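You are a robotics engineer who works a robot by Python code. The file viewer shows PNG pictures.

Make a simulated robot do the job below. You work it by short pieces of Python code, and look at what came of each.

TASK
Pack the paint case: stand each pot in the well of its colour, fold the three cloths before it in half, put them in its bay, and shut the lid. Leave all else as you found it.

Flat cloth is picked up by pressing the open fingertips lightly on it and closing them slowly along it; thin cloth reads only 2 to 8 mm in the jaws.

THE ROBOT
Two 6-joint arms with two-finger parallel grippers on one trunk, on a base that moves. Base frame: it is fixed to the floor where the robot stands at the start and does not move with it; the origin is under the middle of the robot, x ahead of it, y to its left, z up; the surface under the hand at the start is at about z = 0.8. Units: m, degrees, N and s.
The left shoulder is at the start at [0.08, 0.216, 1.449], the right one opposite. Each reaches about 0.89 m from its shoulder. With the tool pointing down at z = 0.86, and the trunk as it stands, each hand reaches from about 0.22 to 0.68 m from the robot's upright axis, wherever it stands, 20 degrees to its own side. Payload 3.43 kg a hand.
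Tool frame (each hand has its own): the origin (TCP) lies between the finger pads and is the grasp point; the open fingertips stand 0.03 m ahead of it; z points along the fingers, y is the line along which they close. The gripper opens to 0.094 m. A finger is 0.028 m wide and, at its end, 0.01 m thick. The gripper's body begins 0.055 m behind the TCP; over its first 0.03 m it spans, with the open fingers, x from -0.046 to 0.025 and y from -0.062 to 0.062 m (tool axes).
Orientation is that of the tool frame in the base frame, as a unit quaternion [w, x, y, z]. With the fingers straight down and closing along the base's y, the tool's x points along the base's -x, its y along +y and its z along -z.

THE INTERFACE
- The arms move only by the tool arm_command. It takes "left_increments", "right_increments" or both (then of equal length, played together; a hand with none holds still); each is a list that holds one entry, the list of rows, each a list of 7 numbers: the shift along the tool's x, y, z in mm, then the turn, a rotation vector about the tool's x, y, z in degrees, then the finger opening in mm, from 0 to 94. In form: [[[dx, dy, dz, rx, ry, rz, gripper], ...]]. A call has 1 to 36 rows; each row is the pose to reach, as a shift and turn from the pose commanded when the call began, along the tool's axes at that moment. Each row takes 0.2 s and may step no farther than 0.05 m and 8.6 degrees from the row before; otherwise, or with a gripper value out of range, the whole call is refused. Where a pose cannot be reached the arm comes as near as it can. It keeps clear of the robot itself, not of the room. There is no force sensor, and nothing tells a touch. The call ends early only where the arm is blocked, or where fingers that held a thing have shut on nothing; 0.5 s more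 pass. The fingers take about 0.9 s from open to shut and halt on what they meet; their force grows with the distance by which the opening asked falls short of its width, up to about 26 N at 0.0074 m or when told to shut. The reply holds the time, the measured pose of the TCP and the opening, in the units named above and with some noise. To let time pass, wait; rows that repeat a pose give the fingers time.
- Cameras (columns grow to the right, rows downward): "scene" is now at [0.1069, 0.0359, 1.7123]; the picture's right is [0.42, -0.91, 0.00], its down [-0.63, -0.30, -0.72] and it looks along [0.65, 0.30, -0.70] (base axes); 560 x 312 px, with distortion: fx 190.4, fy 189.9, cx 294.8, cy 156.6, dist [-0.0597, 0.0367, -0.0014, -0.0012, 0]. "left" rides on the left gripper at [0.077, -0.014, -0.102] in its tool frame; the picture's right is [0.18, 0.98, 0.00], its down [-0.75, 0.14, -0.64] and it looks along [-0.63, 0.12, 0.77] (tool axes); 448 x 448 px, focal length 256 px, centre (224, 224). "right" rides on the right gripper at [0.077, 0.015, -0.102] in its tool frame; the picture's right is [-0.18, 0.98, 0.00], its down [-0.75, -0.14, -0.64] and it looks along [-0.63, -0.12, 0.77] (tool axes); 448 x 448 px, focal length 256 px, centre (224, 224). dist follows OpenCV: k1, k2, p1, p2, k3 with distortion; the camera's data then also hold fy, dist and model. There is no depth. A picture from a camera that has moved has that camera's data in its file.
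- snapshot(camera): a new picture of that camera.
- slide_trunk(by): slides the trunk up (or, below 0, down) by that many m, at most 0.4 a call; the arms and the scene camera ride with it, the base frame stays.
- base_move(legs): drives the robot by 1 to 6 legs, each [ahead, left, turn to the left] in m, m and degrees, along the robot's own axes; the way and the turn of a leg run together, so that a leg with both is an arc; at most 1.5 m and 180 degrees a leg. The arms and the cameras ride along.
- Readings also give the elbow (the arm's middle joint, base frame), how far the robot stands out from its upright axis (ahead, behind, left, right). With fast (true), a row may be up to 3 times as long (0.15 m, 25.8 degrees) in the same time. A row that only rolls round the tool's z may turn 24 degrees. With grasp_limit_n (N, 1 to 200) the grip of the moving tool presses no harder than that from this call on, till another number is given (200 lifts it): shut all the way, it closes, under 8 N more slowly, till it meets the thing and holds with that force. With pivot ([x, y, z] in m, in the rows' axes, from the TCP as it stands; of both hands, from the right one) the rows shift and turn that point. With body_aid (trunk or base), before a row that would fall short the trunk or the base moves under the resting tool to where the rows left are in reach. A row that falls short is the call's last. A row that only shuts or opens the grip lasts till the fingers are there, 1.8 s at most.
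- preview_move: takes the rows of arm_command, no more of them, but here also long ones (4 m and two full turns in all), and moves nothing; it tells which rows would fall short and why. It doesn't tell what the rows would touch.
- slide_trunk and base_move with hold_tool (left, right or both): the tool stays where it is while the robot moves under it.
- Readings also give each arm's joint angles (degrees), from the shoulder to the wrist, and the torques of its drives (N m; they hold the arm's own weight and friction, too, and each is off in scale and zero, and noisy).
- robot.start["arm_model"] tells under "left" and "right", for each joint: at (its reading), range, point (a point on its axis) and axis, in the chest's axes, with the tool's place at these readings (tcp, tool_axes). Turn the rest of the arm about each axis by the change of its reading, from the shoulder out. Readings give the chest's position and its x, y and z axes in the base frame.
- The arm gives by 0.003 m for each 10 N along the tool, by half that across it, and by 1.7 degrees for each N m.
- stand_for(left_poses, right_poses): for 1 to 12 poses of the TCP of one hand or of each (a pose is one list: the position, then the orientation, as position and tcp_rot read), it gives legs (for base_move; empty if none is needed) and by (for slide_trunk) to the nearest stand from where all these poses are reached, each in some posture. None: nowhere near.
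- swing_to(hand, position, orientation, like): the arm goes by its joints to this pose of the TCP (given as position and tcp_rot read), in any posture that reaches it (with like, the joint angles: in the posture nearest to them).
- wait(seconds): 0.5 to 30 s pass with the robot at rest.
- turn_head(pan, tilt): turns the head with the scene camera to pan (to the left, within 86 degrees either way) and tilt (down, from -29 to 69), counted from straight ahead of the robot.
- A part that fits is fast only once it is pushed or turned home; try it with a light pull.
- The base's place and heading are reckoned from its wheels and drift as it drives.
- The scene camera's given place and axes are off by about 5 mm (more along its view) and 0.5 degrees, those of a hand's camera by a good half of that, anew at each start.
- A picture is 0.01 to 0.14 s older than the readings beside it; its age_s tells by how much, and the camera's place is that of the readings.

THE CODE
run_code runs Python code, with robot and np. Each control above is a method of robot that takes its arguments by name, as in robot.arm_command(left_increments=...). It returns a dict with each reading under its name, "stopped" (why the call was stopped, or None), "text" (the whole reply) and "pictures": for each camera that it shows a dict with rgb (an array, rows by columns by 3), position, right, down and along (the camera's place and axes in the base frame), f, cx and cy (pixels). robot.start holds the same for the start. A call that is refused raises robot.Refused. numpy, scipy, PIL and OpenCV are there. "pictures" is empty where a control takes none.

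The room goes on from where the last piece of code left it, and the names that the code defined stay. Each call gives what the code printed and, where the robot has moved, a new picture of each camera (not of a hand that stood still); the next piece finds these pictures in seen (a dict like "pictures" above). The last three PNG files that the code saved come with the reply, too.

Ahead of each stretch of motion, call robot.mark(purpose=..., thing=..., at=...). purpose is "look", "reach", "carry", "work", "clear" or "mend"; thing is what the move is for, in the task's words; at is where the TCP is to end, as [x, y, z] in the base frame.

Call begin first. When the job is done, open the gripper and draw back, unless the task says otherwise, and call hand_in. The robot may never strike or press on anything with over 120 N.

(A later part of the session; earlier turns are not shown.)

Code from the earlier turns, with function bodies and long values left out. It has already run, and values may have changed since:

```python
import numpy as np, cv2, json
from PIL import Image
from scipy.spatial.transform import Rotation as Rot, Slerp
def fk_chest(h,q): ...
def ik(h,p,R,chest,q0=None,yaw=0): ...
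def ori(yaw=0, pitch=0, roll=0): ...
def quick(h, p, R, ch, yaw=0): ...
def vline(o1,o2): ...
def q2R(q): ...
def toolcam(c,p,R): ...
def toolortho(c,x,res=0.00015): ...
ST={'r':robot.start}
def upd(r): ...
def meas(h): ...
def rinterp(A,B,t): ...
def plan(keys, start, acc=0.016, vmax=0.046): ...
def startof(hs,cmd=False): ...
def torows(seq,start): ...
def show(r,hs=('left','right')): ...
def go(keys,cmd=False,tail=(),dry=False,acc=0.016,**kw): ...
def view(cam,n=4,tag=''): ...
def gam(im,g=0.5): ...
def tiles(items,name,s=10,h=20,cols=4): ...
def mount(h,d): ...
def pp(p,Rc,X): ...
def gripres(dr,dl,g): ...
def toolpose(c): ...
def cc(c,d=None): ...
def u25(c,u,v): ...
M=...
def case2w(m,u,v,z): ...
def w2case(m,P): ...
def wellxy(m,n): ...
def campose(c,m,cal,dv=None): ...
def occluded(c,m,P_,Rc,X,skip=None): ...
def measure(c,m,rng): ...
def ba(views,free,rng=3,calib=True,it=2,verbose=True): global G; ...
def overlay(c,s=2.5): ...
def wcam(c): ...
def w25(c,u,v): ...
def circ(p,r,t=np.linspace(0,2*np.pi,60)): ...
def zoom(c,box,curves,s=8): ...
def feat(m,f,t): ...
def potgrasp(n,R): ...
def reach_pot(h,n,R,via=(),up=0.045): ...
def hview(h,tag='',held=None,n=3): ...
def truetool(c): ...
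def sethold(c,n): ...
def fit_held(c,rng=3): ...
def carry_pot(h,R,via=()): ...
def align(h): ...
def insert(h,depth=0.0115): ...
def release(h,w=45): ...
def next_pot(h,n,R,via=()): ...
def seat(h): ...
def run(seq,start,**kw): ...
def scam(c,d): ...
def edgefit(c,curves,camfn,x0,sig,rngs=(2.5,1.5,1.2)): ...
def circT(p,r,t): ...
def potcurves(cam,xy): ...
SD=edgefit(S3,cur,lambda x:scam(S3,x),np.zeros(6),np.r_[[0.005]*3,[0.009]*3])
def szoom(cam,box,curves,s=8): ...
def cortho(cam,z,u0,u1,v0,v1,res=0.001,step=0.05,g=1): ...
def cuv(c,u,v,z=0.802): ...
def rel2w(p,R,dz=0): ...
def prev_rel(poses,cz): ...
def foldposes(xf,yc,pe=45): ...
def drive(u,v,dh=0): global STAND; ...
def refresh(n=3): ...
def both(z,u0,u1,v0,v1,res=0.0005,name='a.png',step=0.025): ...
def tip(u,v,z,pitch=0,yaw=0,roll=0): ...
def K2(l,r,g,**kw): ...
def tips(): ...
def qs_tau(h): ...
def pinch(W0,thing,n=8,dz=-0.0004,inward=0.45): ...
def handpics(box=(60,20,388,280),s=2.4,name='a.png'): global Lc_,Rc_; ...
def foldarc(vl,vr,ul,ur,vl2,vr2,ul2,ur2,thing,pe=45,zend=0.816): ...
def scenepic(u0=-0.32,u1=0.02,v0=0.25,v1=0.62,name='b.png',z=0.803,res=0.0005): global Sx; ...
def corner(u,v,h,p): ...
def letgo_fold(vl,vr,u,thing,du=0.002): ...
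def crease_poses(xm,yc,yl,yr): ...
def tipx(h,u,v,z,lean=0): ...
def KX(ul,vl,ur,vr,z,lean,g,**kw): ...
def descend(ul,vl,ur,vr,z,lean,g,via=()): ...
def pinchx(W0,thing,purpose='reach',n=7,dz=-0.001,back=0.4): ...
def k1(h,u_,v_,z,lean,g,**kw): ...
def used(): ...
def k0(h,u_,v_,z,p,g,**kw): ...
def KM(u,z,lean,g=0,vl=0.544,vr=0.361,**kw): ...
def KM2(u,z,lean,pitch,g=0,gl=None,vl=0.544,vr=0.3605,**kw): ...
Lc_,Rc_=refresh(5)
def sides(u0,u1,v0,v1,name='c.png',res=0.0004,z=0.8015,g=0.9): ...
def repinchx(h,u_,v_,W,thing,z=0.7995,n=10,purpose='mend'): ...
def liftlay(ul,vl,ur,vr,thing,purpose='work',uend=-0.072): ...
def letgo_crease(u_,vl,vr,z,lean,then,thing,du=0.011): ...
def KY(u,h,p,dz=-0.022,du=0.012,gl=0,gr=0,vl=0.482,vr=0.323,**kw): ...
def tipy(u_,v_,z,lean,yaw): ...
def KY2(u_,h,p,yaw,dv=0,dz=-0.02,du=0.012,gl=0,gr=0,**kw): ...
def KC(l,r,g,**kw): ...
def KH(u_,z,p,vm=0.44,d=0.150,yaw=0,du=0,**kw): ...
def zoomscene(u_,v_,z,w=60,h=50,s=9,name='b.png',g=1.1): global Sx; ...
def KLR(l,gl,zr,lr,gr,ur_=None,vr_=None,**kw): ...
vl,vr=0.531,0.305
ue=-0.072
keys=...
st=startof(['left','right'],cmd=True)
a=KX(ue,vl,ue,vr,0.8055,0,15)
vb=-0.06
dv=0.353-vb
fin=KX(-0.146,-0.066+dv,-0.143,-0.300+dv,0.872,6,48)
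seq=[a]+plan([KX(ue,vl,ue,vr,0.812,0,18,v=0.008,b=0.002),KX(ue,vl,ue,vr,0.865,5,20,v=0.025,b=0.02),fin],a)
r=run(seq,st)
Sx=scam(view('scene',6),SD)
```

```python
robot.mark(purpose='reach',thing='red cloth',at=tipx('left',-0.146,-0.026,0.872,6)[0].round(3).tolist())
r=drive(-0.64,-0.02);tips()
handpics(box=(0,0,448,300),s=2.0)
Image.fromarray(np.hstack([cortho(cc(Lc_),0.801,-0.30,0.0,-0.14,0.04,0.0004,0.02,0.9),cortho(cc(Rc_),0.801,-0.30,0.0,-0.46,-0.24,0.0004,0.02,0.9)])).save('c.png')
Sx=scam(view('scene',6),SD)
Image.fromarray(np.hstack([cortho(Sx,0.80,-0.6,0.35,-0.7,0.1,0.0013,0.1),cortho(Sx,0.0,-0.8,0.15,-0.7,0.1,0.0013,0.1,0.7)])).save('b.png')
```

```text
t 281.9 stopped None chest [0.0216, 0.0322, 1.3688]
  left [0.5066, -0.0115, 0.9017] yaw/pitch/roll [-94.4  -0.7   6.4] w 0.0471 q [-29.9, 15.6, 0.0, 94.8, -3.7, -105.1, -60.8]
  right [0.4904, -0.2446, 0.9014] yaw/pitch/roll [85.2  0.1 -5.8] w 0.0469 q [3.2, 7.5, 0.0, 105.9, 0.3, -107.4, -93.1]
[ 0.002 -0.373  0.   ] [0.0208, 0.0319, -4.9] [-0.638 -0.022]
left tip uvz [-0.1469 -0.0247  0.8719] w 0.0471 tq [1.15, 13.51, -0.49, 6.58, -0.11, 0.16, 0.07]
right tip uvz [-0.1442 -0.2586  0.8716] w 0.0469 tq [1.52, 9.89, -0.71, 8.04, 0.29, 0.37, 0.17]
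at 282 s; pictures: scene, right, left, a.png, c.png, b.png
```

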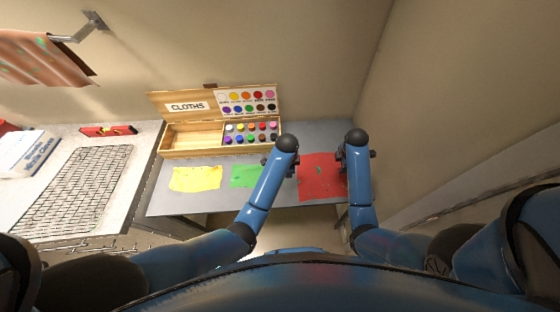

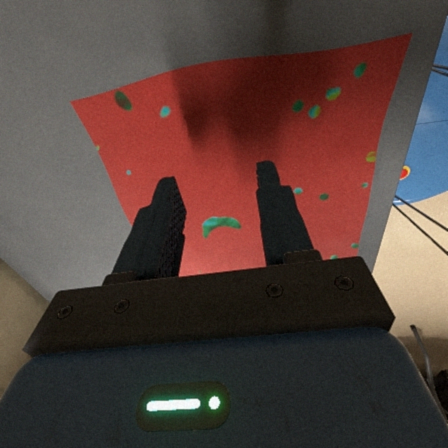

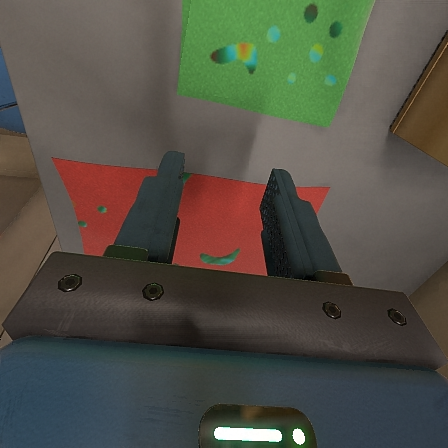

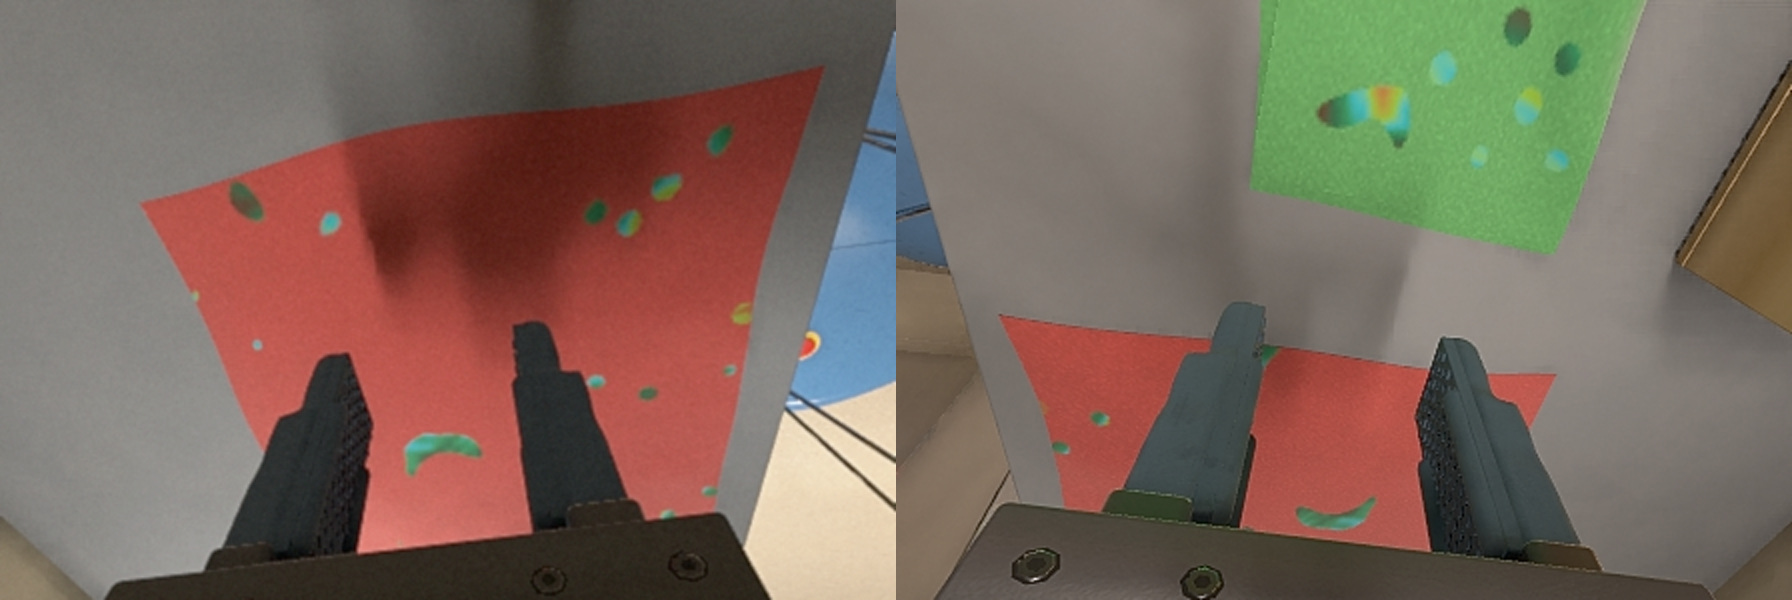

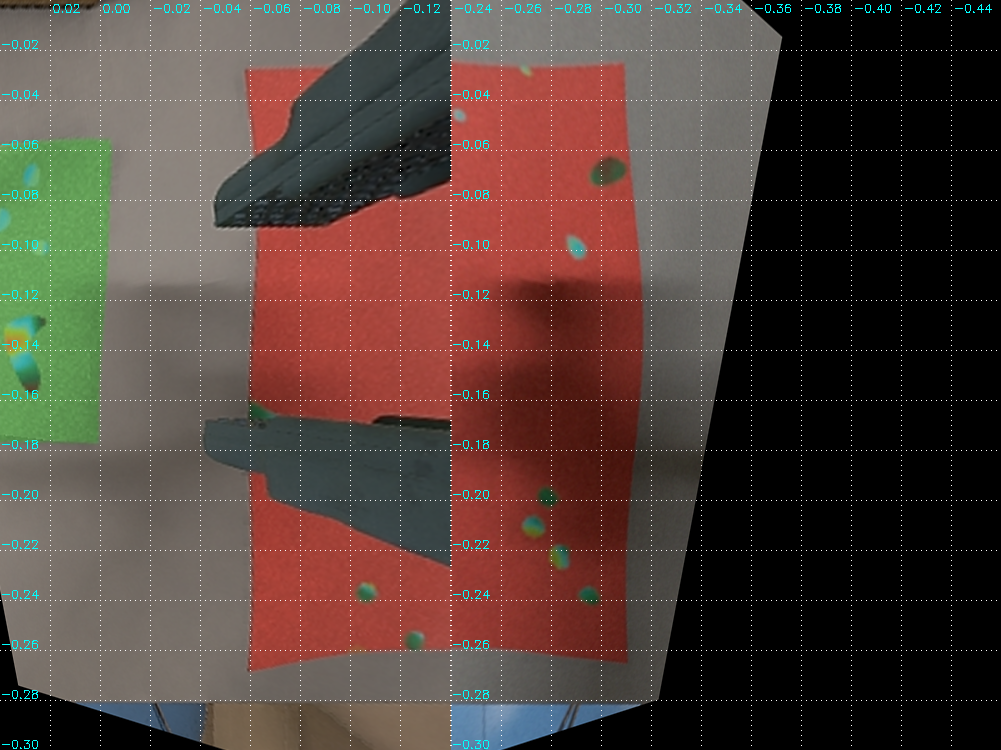

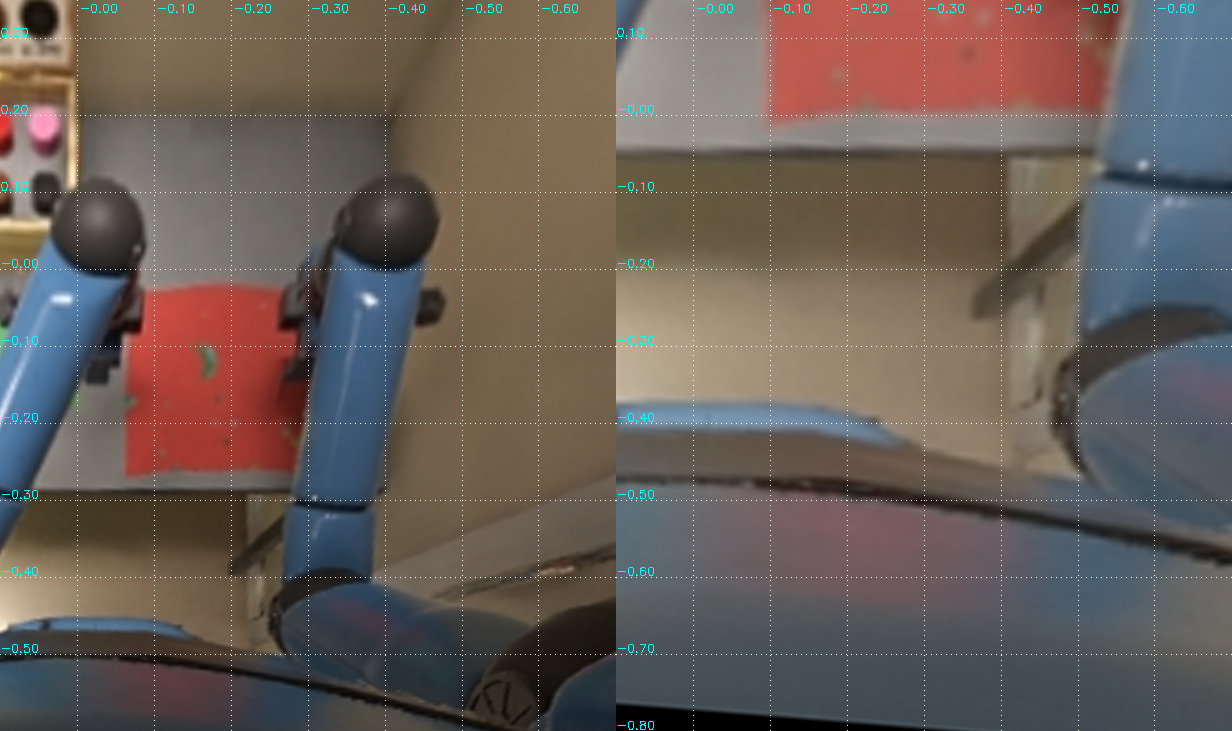

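```python
ul,vl,ur,vr=-0.148,-0.068,-0.1455,-0.3075
def rollv(k,deg):
    p,R=k;t=p+0.03*R[:,2];eu=np.array([np.cos(M['cyaw']),np.sin(M['cyaw']),0]);R2=Rot.from_rotvec(eu*np.radians(deg)).as_matrix()@R
    return t-0.03*R2[:,2],R2
def KR(z,lean,g,roll=-2,**kw): return dict(left=(*tipx('left',ul,vl,z,lean),g),right=(*rollv(tipx('right',ur,vr,z,lean),roll),g),**kw)
k=KR(0.7995,0,48);print(w2case(M,k['right'][0]-0.1*k['right'][1][:,2]))
assert w2case(M,k['right'][0]-0.1*k['right'][1][:,2])[1]>vr
robot.mark(purpose='reach',thing='red cloth',at=k['left'][0].round(3).tolist())
st=startof(['left','right']);n=9;W=48
seq=plan([KR(0.835,2,W,b=0.02,v=0.03),KR(0.8105,0,W,v=0.018,b=0.004),KR(0.7993,0,W,v=0.005)],st)
seq.append(seq[-1]);seq+=[KR(0.7993-1e-5*i,0,W*(1-i/n)) for i in range(1,n+1)];seq.append(seq[-1])
r=run(seq,st);tips()
handpics(box=(0,0,448,300),s=2.0)
print(r['stands out'])
```

```text
(np.float64(-0.14549999999999996), np.float64(-0.3029630654286749))
t 287.1 stopped None chest [0.021, 0.0361, 1.3689]
  left [0.5048, -0.053, 0.8312] yaw/pitch/roll [-94.9   0.2   0.2] w 0.0 q [-32.8, 21.4, 0.0, 73.7, 0.1, -94.8, -57.4]
  right [0.4885, -0.2898, 0.8314] yaw/pitch/roll [85.2 -1.9 -0.1] w 0.0021 q [8.6, 9.8, 0.0, 90.0, -2.0, -99.5, -98.9]
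left tip uvz [-0.1486 -0.0666  0.8012] w 0.0 tq [0.47, 13.87, -0.42, 5.88, 0.08, 0.11, 0.07]
right tip uvz [-0.1454 -0.3049  0.8014] w 0.0021 tq [1.89, 9.05, -0.73, 7.02, 0.06, 0.15, 0.21]
[0.54, 0.38, 0.35, 0.38]
at 287 s; pictures: scene, right, left, a.png
```

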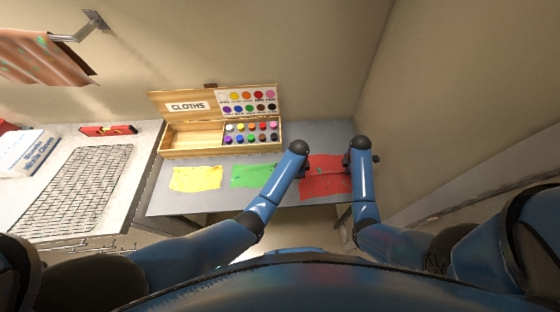

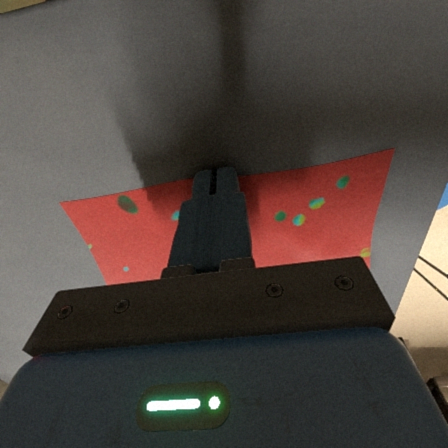

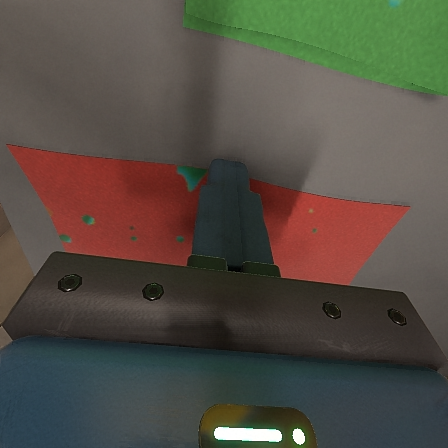

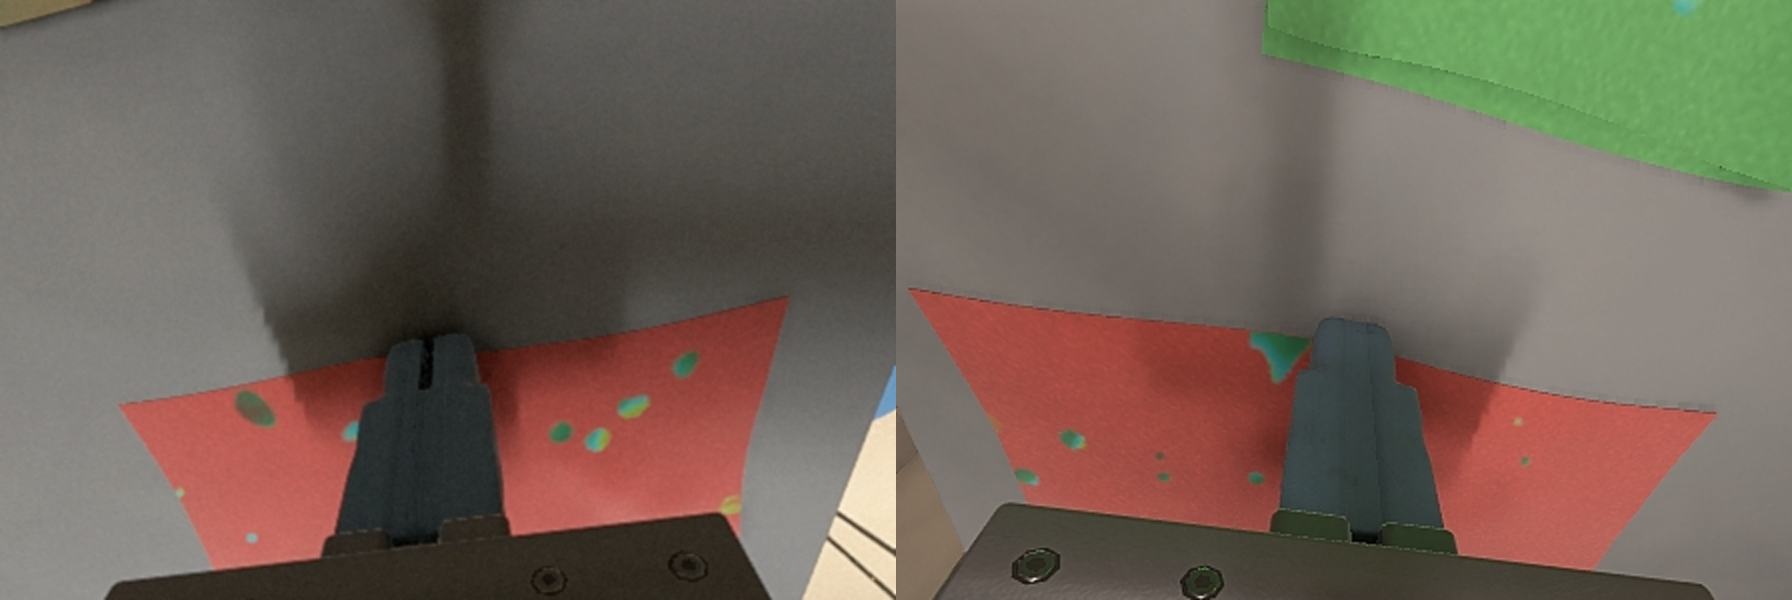

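```python
print(r['robot x, y, heading'],w2case(M,r['robot x, y, heading'][:2]))
Image.fromarray(np.hstack([cortho(cc(Lc_),0.801,-0.30,0.0,-0.14,0.04,0.0004,0.02,0.9),cortho(cc(Rc_),0.801,-0.30,0.0,-0.46,-0.24,0.0004,0.02,0.9)])).save('c.png')
zoomscene(-0.14,-0.2,0.81)
Image.fromarray(cv2.resize(gam(Rc_['rgb'],0.5)[0:200],None,fx=2.5,fy=2.5)).save('a.png')
```

```text
[0.0208, 0.032, -4.9] (np.float64(-0.6380051045852009), np.float64(-0.021541405786326767))
at 287 s; pictures: c.png, b.png, a.png
```

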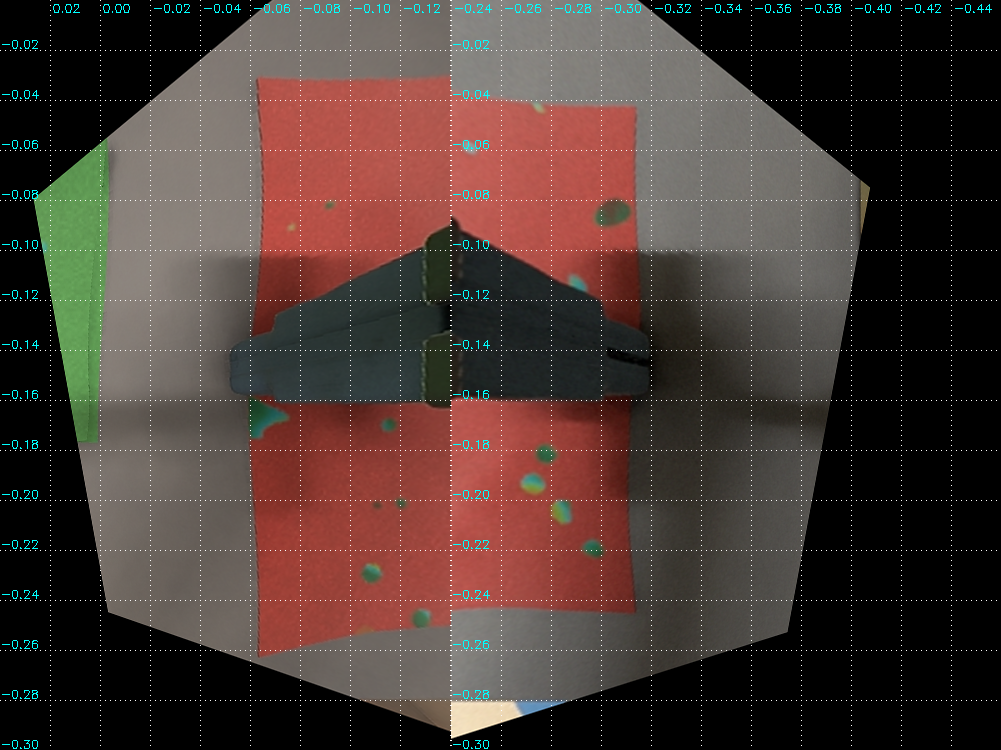

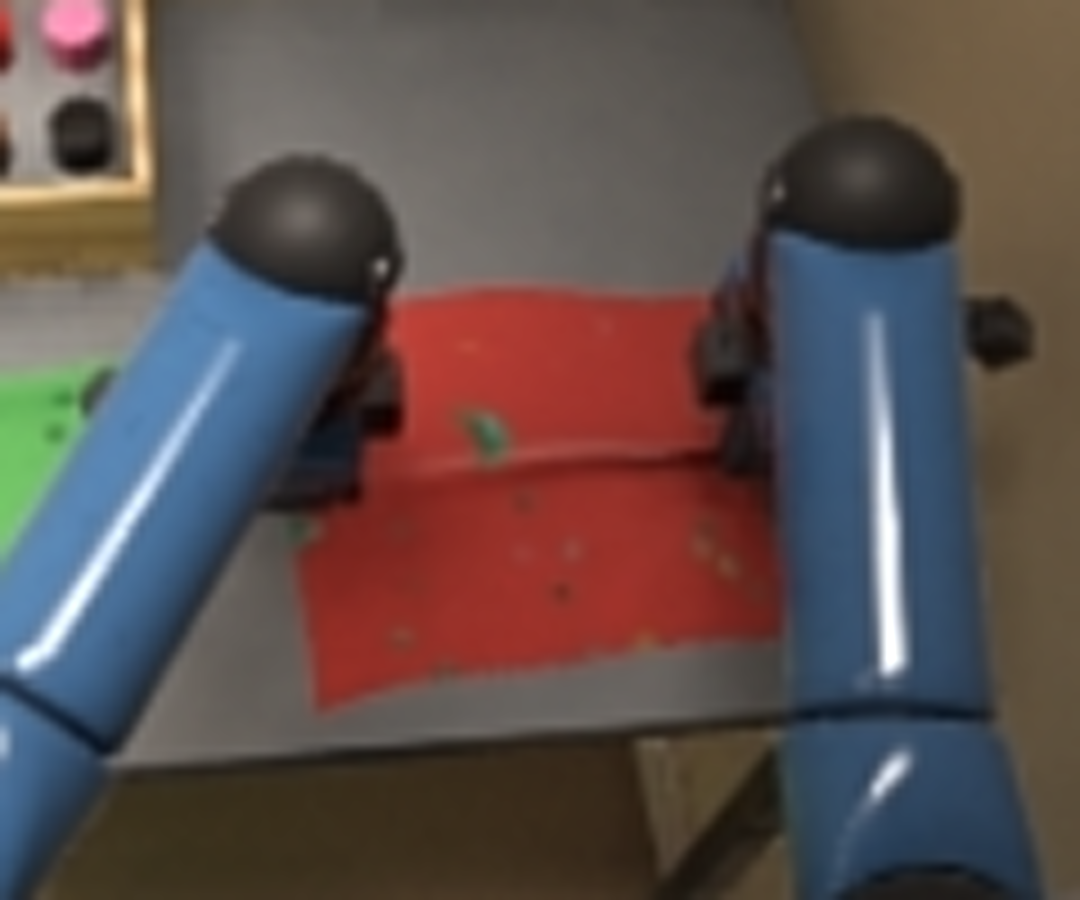

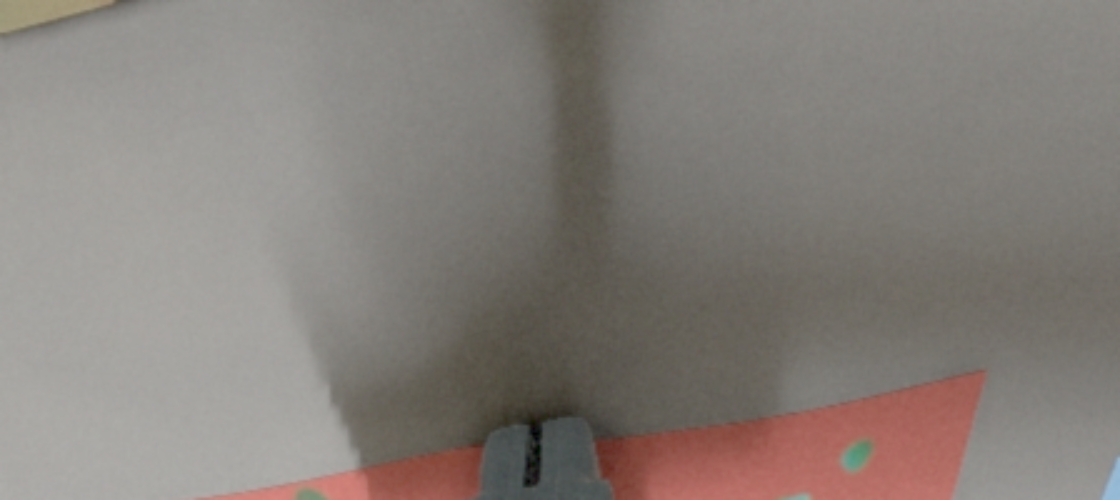

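```python
print(r['text'])
Sx=scam(view('scene',6),SD)
Image.fromarray(cv2.resize(gam(Sx['rgb'],0.6)[120:312,320:560],None,fx=5,fy=5,interpolation=cv2.INTER_CUBIC)).save('a.png')
```

```text
time_s: 287.1
left_position: [0.5048, -0.053, 0.8312]
left_tcp_rot: [0.002, 0.737, 0.676, 0.0]
left_gripper_width: 0.0
left_joint angles: [-32.8, 21.4, 0.0, 73.7, 0.1, -94.8, -57.4]
left_joint torques: [0.47, 13.87, -0.42, 5.88, 0.08, 0.11, 0.07]
left_elbow: [0.251, 0.142, 1.045]
right_position: [0.4885, -0.2898, 0.8314]
right_tcp_rot: [-0.012, -0.677, 0.736, -0.012]
right_gripper_width: 0.0021
right_joint angles: [8.6, 9.8, 0.0, 90.0, -2.0, -99.5, -98.9]
right_joint torques: [1.89, 9.05, -0.73, 7.02, 0.06, 0.15, 0.21]
right_elbow: [0.179, -0.209, 1.018]
left joints allow a turn about the tool's z of: [110.0, -230.0]
right joints allow a turn about the tool's z of: [270.0, -70.0]
trunk travel left (down, up): [-0.7, 0.14]
robot x, y, heading: [0.0208, 0.032, -4.9]
stands out: [0.54, 0.38, 0.35, 0.38]
chest position: [0.021, 0.0361, 1.3689]
chest axes: [[0.9965, -0.084, 0.0003], [0.084, 0.9965, -0.0002], [-0.0003, 0.0002, 1.0]]
head pan, tilt: [-4.0, 58.1]
at 287 s; pictures: a.png
```

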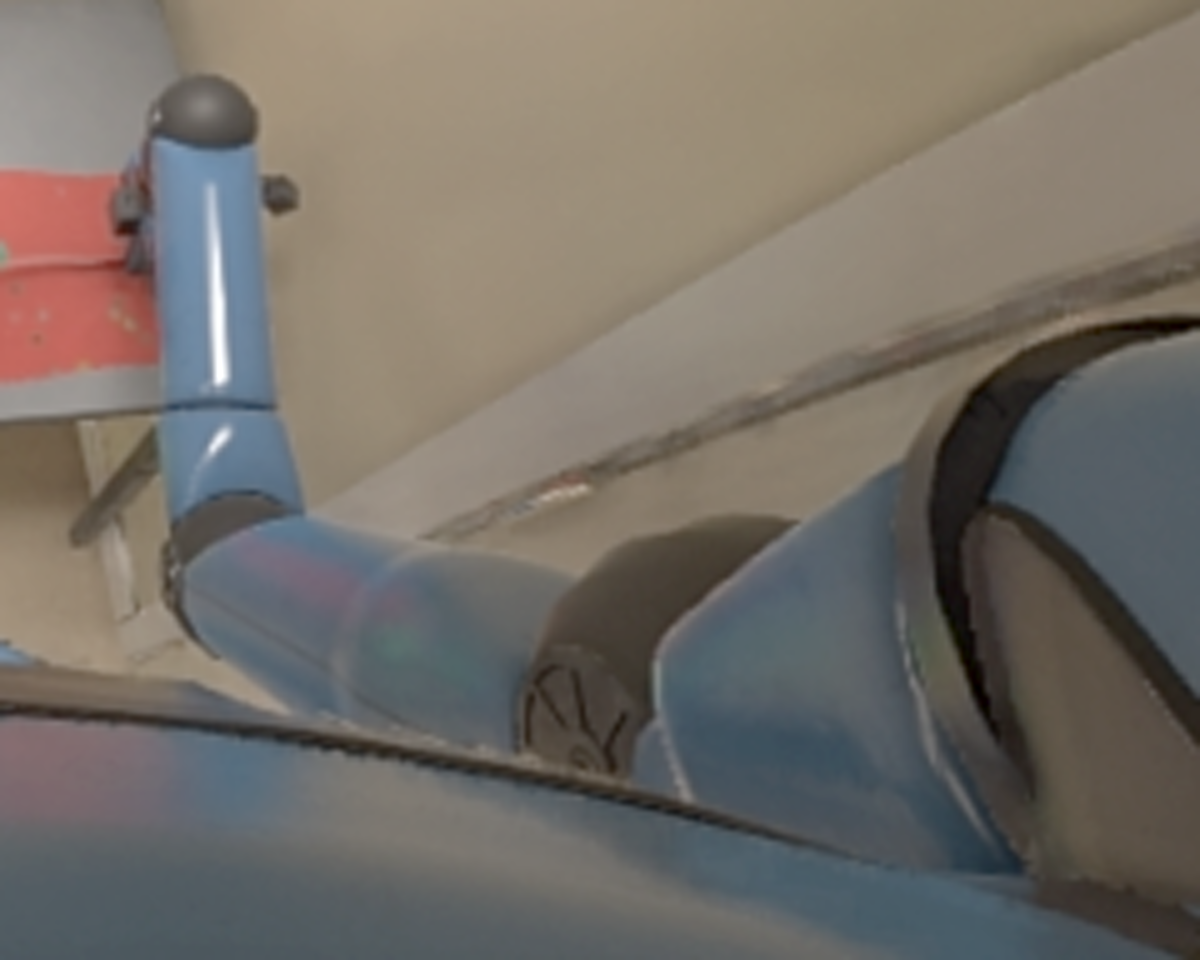

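```python
ul,vl=-0.147,-0.0705;W=54;n=10
robot.mark(purpose='mend',thing='red cloth',at=tipx('left',ul,vl,0.7993,0)[0].round(3).tolist())
st=startof(['left','right'])
def KR2(zl,g,t,vl_=None): return dict(left=(*tipx('left',ul,vl if vl_ is None else vl_,zl,0),g),right=(*rollv(tipx('right',ur,-0.3049+0.003*t,0.8014+0.012*t,0),-2-3*t),0))
seq=[KR2(0.806,0,0.2,-0.067),KR2(0.810,27,0.5,-0.069),KR2(0.810,W,0.8),KR2(0.809,W,1),KR2(0.805,W,1),KR2(0.8015,W,1),KR2(0.7993,W,1),KR2(0.7993,W,1)]
seq+=[KR2(0.7993-1e-5*i,W*(1-i/n),1) for i in range(1,n+1)];seq.append(seq[-1])
r=run(seq,st);tips()
handpics(box=(0,0,448,300),s=2.0)
```

```text
t 293.3 stopped None chest [0.0208, 0.036, 1.3689]
  left [0.507, -0.0573, 0.8311] yaw/pitch/roll [-94.3   0.1  -0.1] w 0.0021 q [-32.9, 22.4, 0.0, 72.2, 0.2, -94.6, -56.5]
  right [0.4884, -0.2855, 0.8424] yaw/pitch/roll [85.2 -5.2  0.1] w 0.002 q [6.5, 9.7, 0.0, 92.1, -5.3, -101.3, -97.5]
left tip uvz [-0.1462 -0.0707  0.8011] w 0.0021 tq [0.12, 12.42, -0.46, 4.7, 0.24, 0.17, 0.04]
right tip uvz [-0.146  -0.3023  0.8125] w 0.002 tq [1.53, 10.73, -0.95, 8.4, 0.09, 0.26, 0.21]
at 293 s; pictures: scene, right, left, a.png
```

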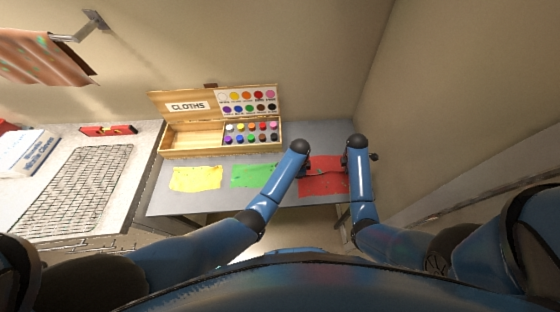

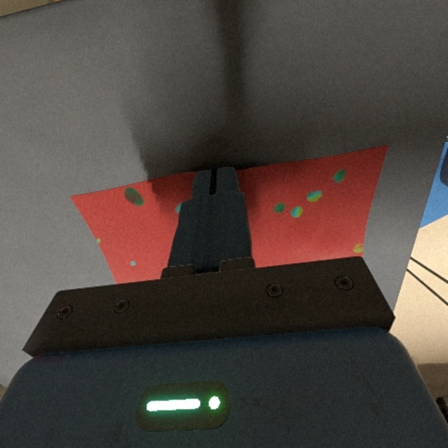

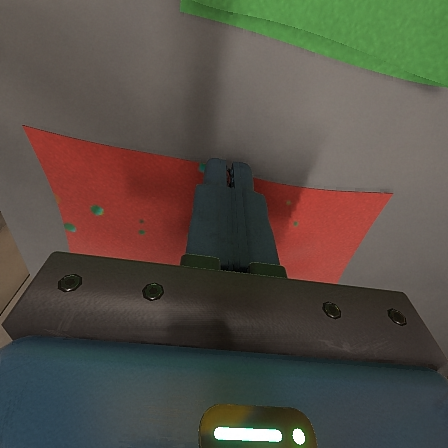

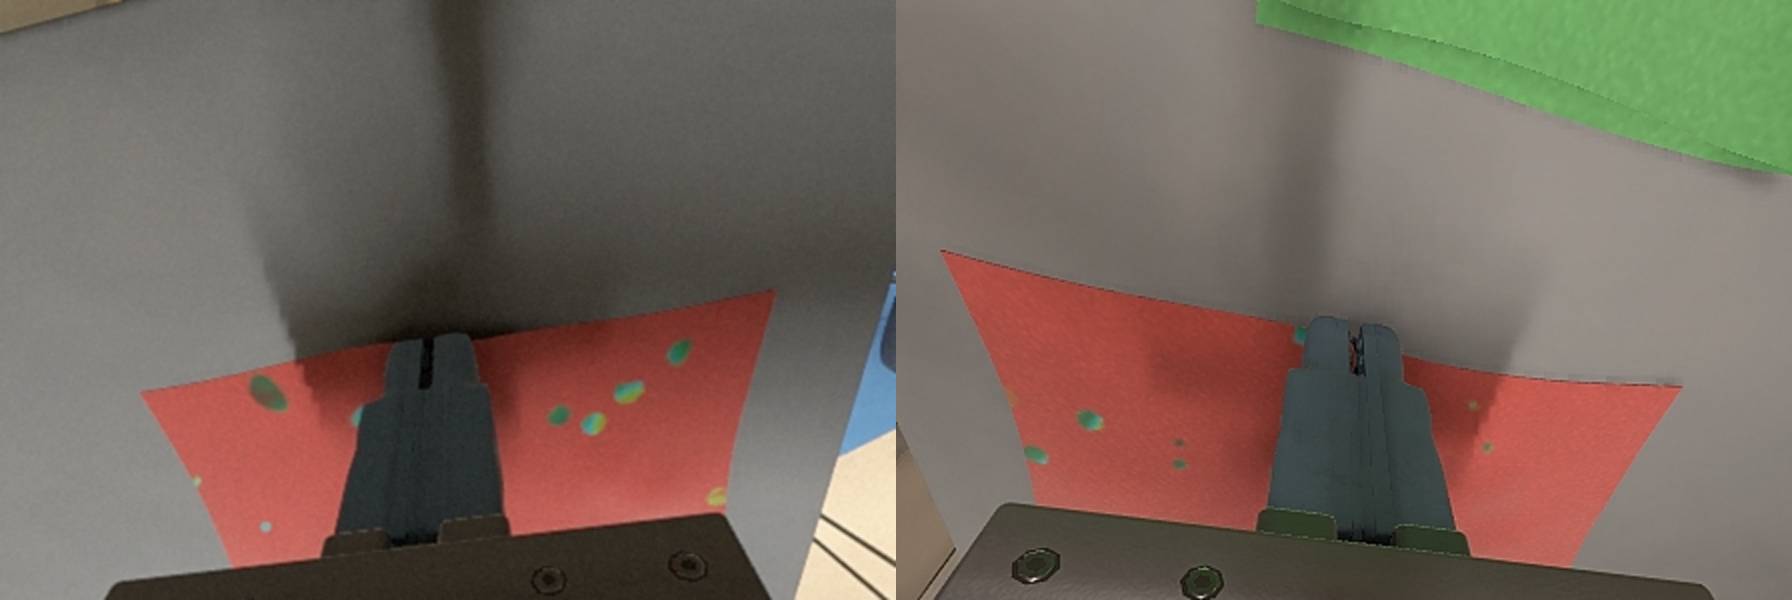

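```python
def basepose():
    c=np.array(ST['r']['chest position']);ax=np.array(ST['r']['chest axes']);return np.array([c[0]-0.002,c[1],0]),np.arctan2(ax[0][1],ax[0][0])
def tofut(k,fu,fv,dh):
    b0,h0=basepose();b1=np.r_[case2w(M,fu,fv,0)[:2],0];h1=M['cyaw']+np.radians(dh);Rz=Rot.from_euler('z',h0-h1).as_matrix()
    return {h:((Rz@(k[h][0]-b1)+b0,Rz@k[h][1],k[h][2]) if h in('left','right') else k[h]) for h in k}
def KB(u_,z,lean,d,g=0,vm=0.4395,**kw): return KX(u_,vm+d/2,u_,vm-d/2,z,lean,g,**kw)
FS=(-0.51,0.29,8);d=0.231
st=startof(['left','right'],cmd=True)
lift=[KX(-0.15,-0.066,-0.15,-0.297,0.85,5,0,v=0.028),KX(-0.15,-0.045,-0.15,-0.276,0.935,15,0,v=0.03,b=0.03)]
hov=tofut(KB(0.0,1.0,24,d,v=0.04),*FS)
bay=[tofut(k,*FS) for k in [KB(0.058,0.995,20,d),KB(0.04,0.93,11,d),KB(0.105,0.835,5,d),KB(0.13,0.814,3,d)]]
seq=plan(lift+[hov]+bay,st,acc=0.011);print(len(seq))
s2=seq[::2][:36];print(robot.preview_move(**torows(s2,st))['text'])
```

```text
20
every row is in reach
at 293 s; pictures: scene
```

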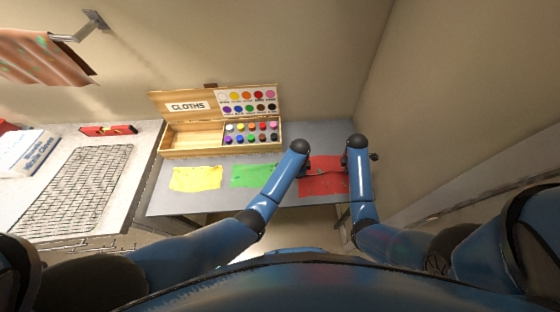

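```python
robot.mark(purpose='work',thing='red cloth',at=hov['left'][0].round(3).tolist())
r=go(lift+[hov],cmd=True,acc=0.009);tips()
handpics(box=(0,0,448,300),s=2.0)
zoomscene(-0.12,0.05,0.93)
used()
```

```text
t 296.6 stopped None chest [0.0215, 0.0359, 1.3688]
  left [0.5634, 0.185, 1.0257] yaw/pitch/roll [-102.8    0.1   23.8] w 0.0021 q [-1.5, 11.7, 0.0, 121.8, 2.8, -109.9, -94.9]
  right [0.5116, -0.041, 1.0254] yaw/pitch/roll [ 77.5   0.  -24. ] w 0.002 q [-29.9, 14.1, 0.0, 118.3, -15.4, -112.2, -60.9]
left tip uvz [-0.0978  0.1737  0.9983] w 0.0021 tq [0.72, 11.25, -0.44, 5.89, -0.05, 0.66, 0.02]
right tip uvz [-0.1308 -0.0557  0.998 ] w 0.002 tq [2.21, 10.76, -0.88, 7.6, 0.07, 0.78, 0.18]
minutes used 65.6
at 297 s; pictures: scene, right, left, a.png, b.png
```

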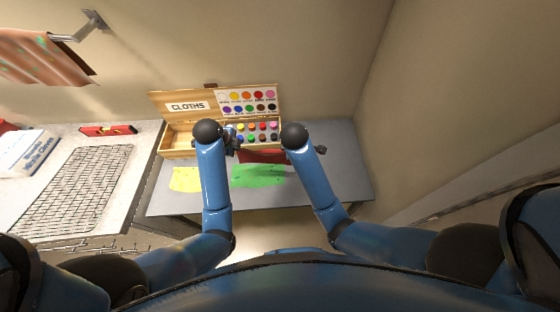

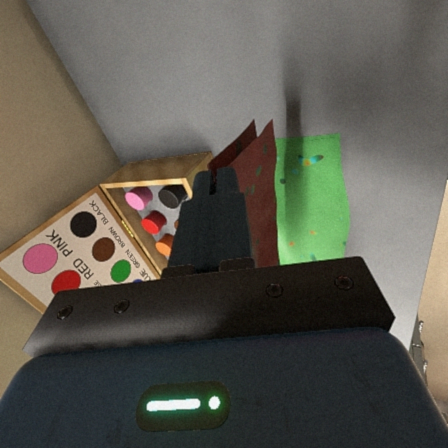

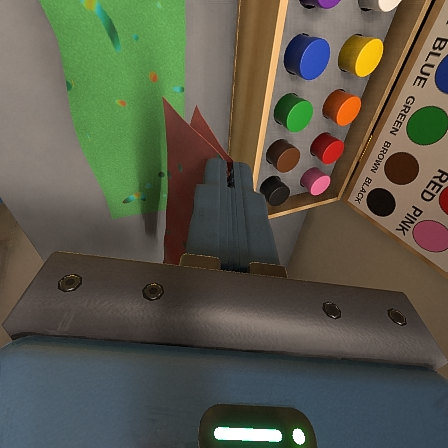

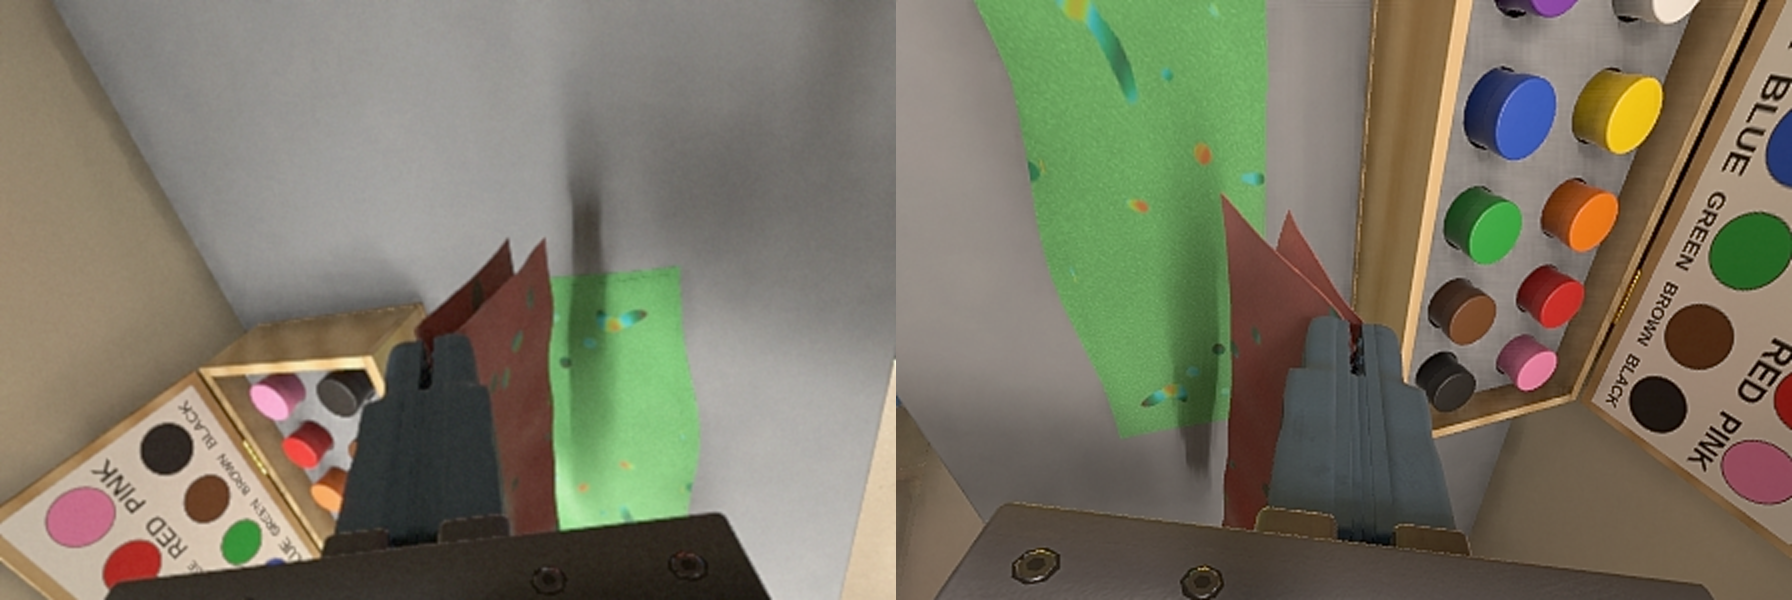

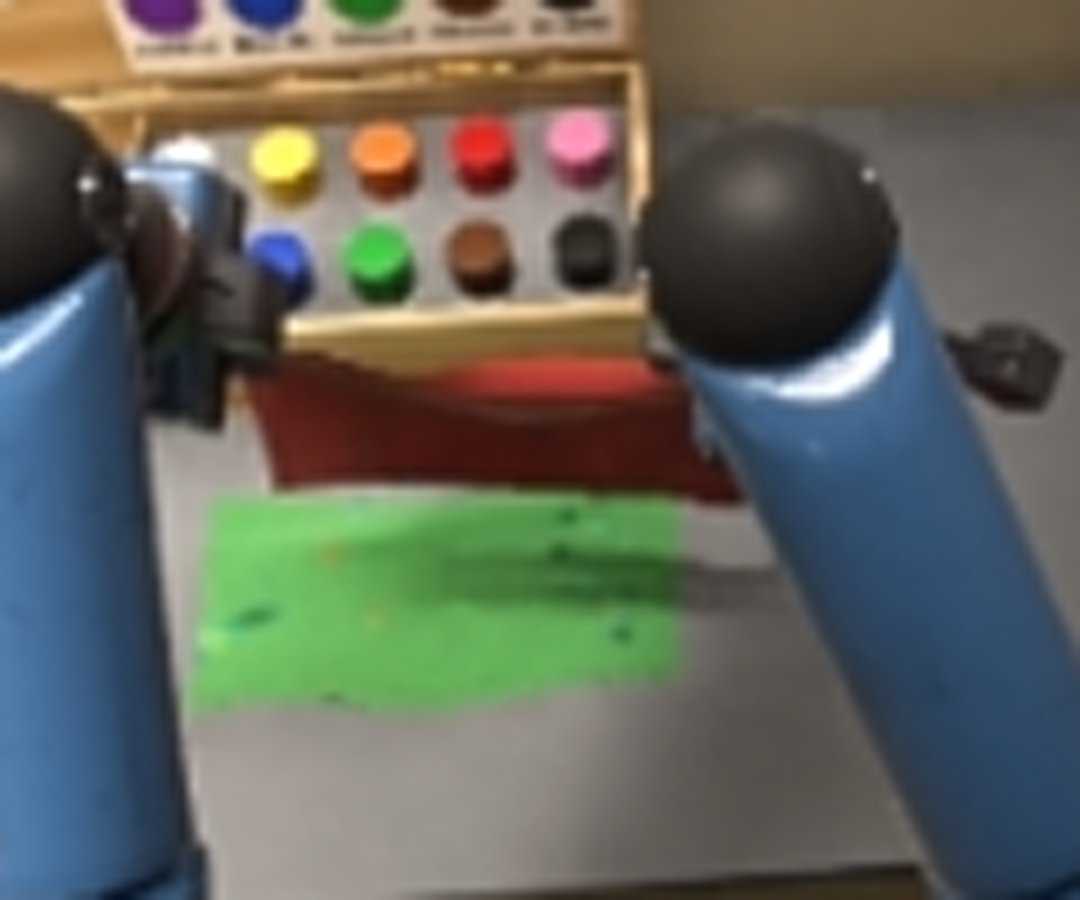

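```python
robot.mark(purpose='carry',thing='red cloth',at=KB(0.0,1.0,24,d)['left'][0].round(3).tolist())
r=drive(*FS);tips()
handpics(box=(0,0,448,448),s=2.0)
Image.fromarray(np.hstack([cortho(cc(Lc_),0.8777,-0.05,0.22,0.46,0.66,0.0004,0.02,0.8),cortho(cc(Rc_),0.8777,-0.05,0.22,0.20,0.40,0.0004,0.02,0.8)])).save('c.png')
print(r['stands out'],r['left_elbow'])
```

```text
t 299.4 stopped None chest [0.1766, 0.3376, 1.3688]
  left [0.6901, 0.5649, 1.0248] yaw/pitch/roll [-94.2   0.1  23.7] w 0.0021 q [-1.5, 11.7, 0.0, 121.8, 2.8, -109.8, -94.9]
  right [0.6724, 0.3336, 1.0251] yaw/pitch/roll [ 85.6  -0.2 -23.9] w 0.002 q [-30.1, 14.1, 0.0, 118.2, -15.8, -112.4, -60.5]
[0.149 0.302 8.193] [0.1721, 0.3363, 3.7] [-0.512  0.294]
left tip uvz [-0.0026  0.5645  0.9973] w 0.0021 tq [0.77, 12.13, -0.55, 5.87, 0.05, 0.56, 0.07]
right tip uvz [-0.0012  0.3325  0.9977] w 0.002 tq [1.57, 11.76, -0.82, 7.23, -0.07, 0.66, 0.18]
[0.55, 0.39, 0.36, 0.37] [0.351, 0.561, 1.022]
at 300 s; pictures: scene, right, left, a.png, c.png
```

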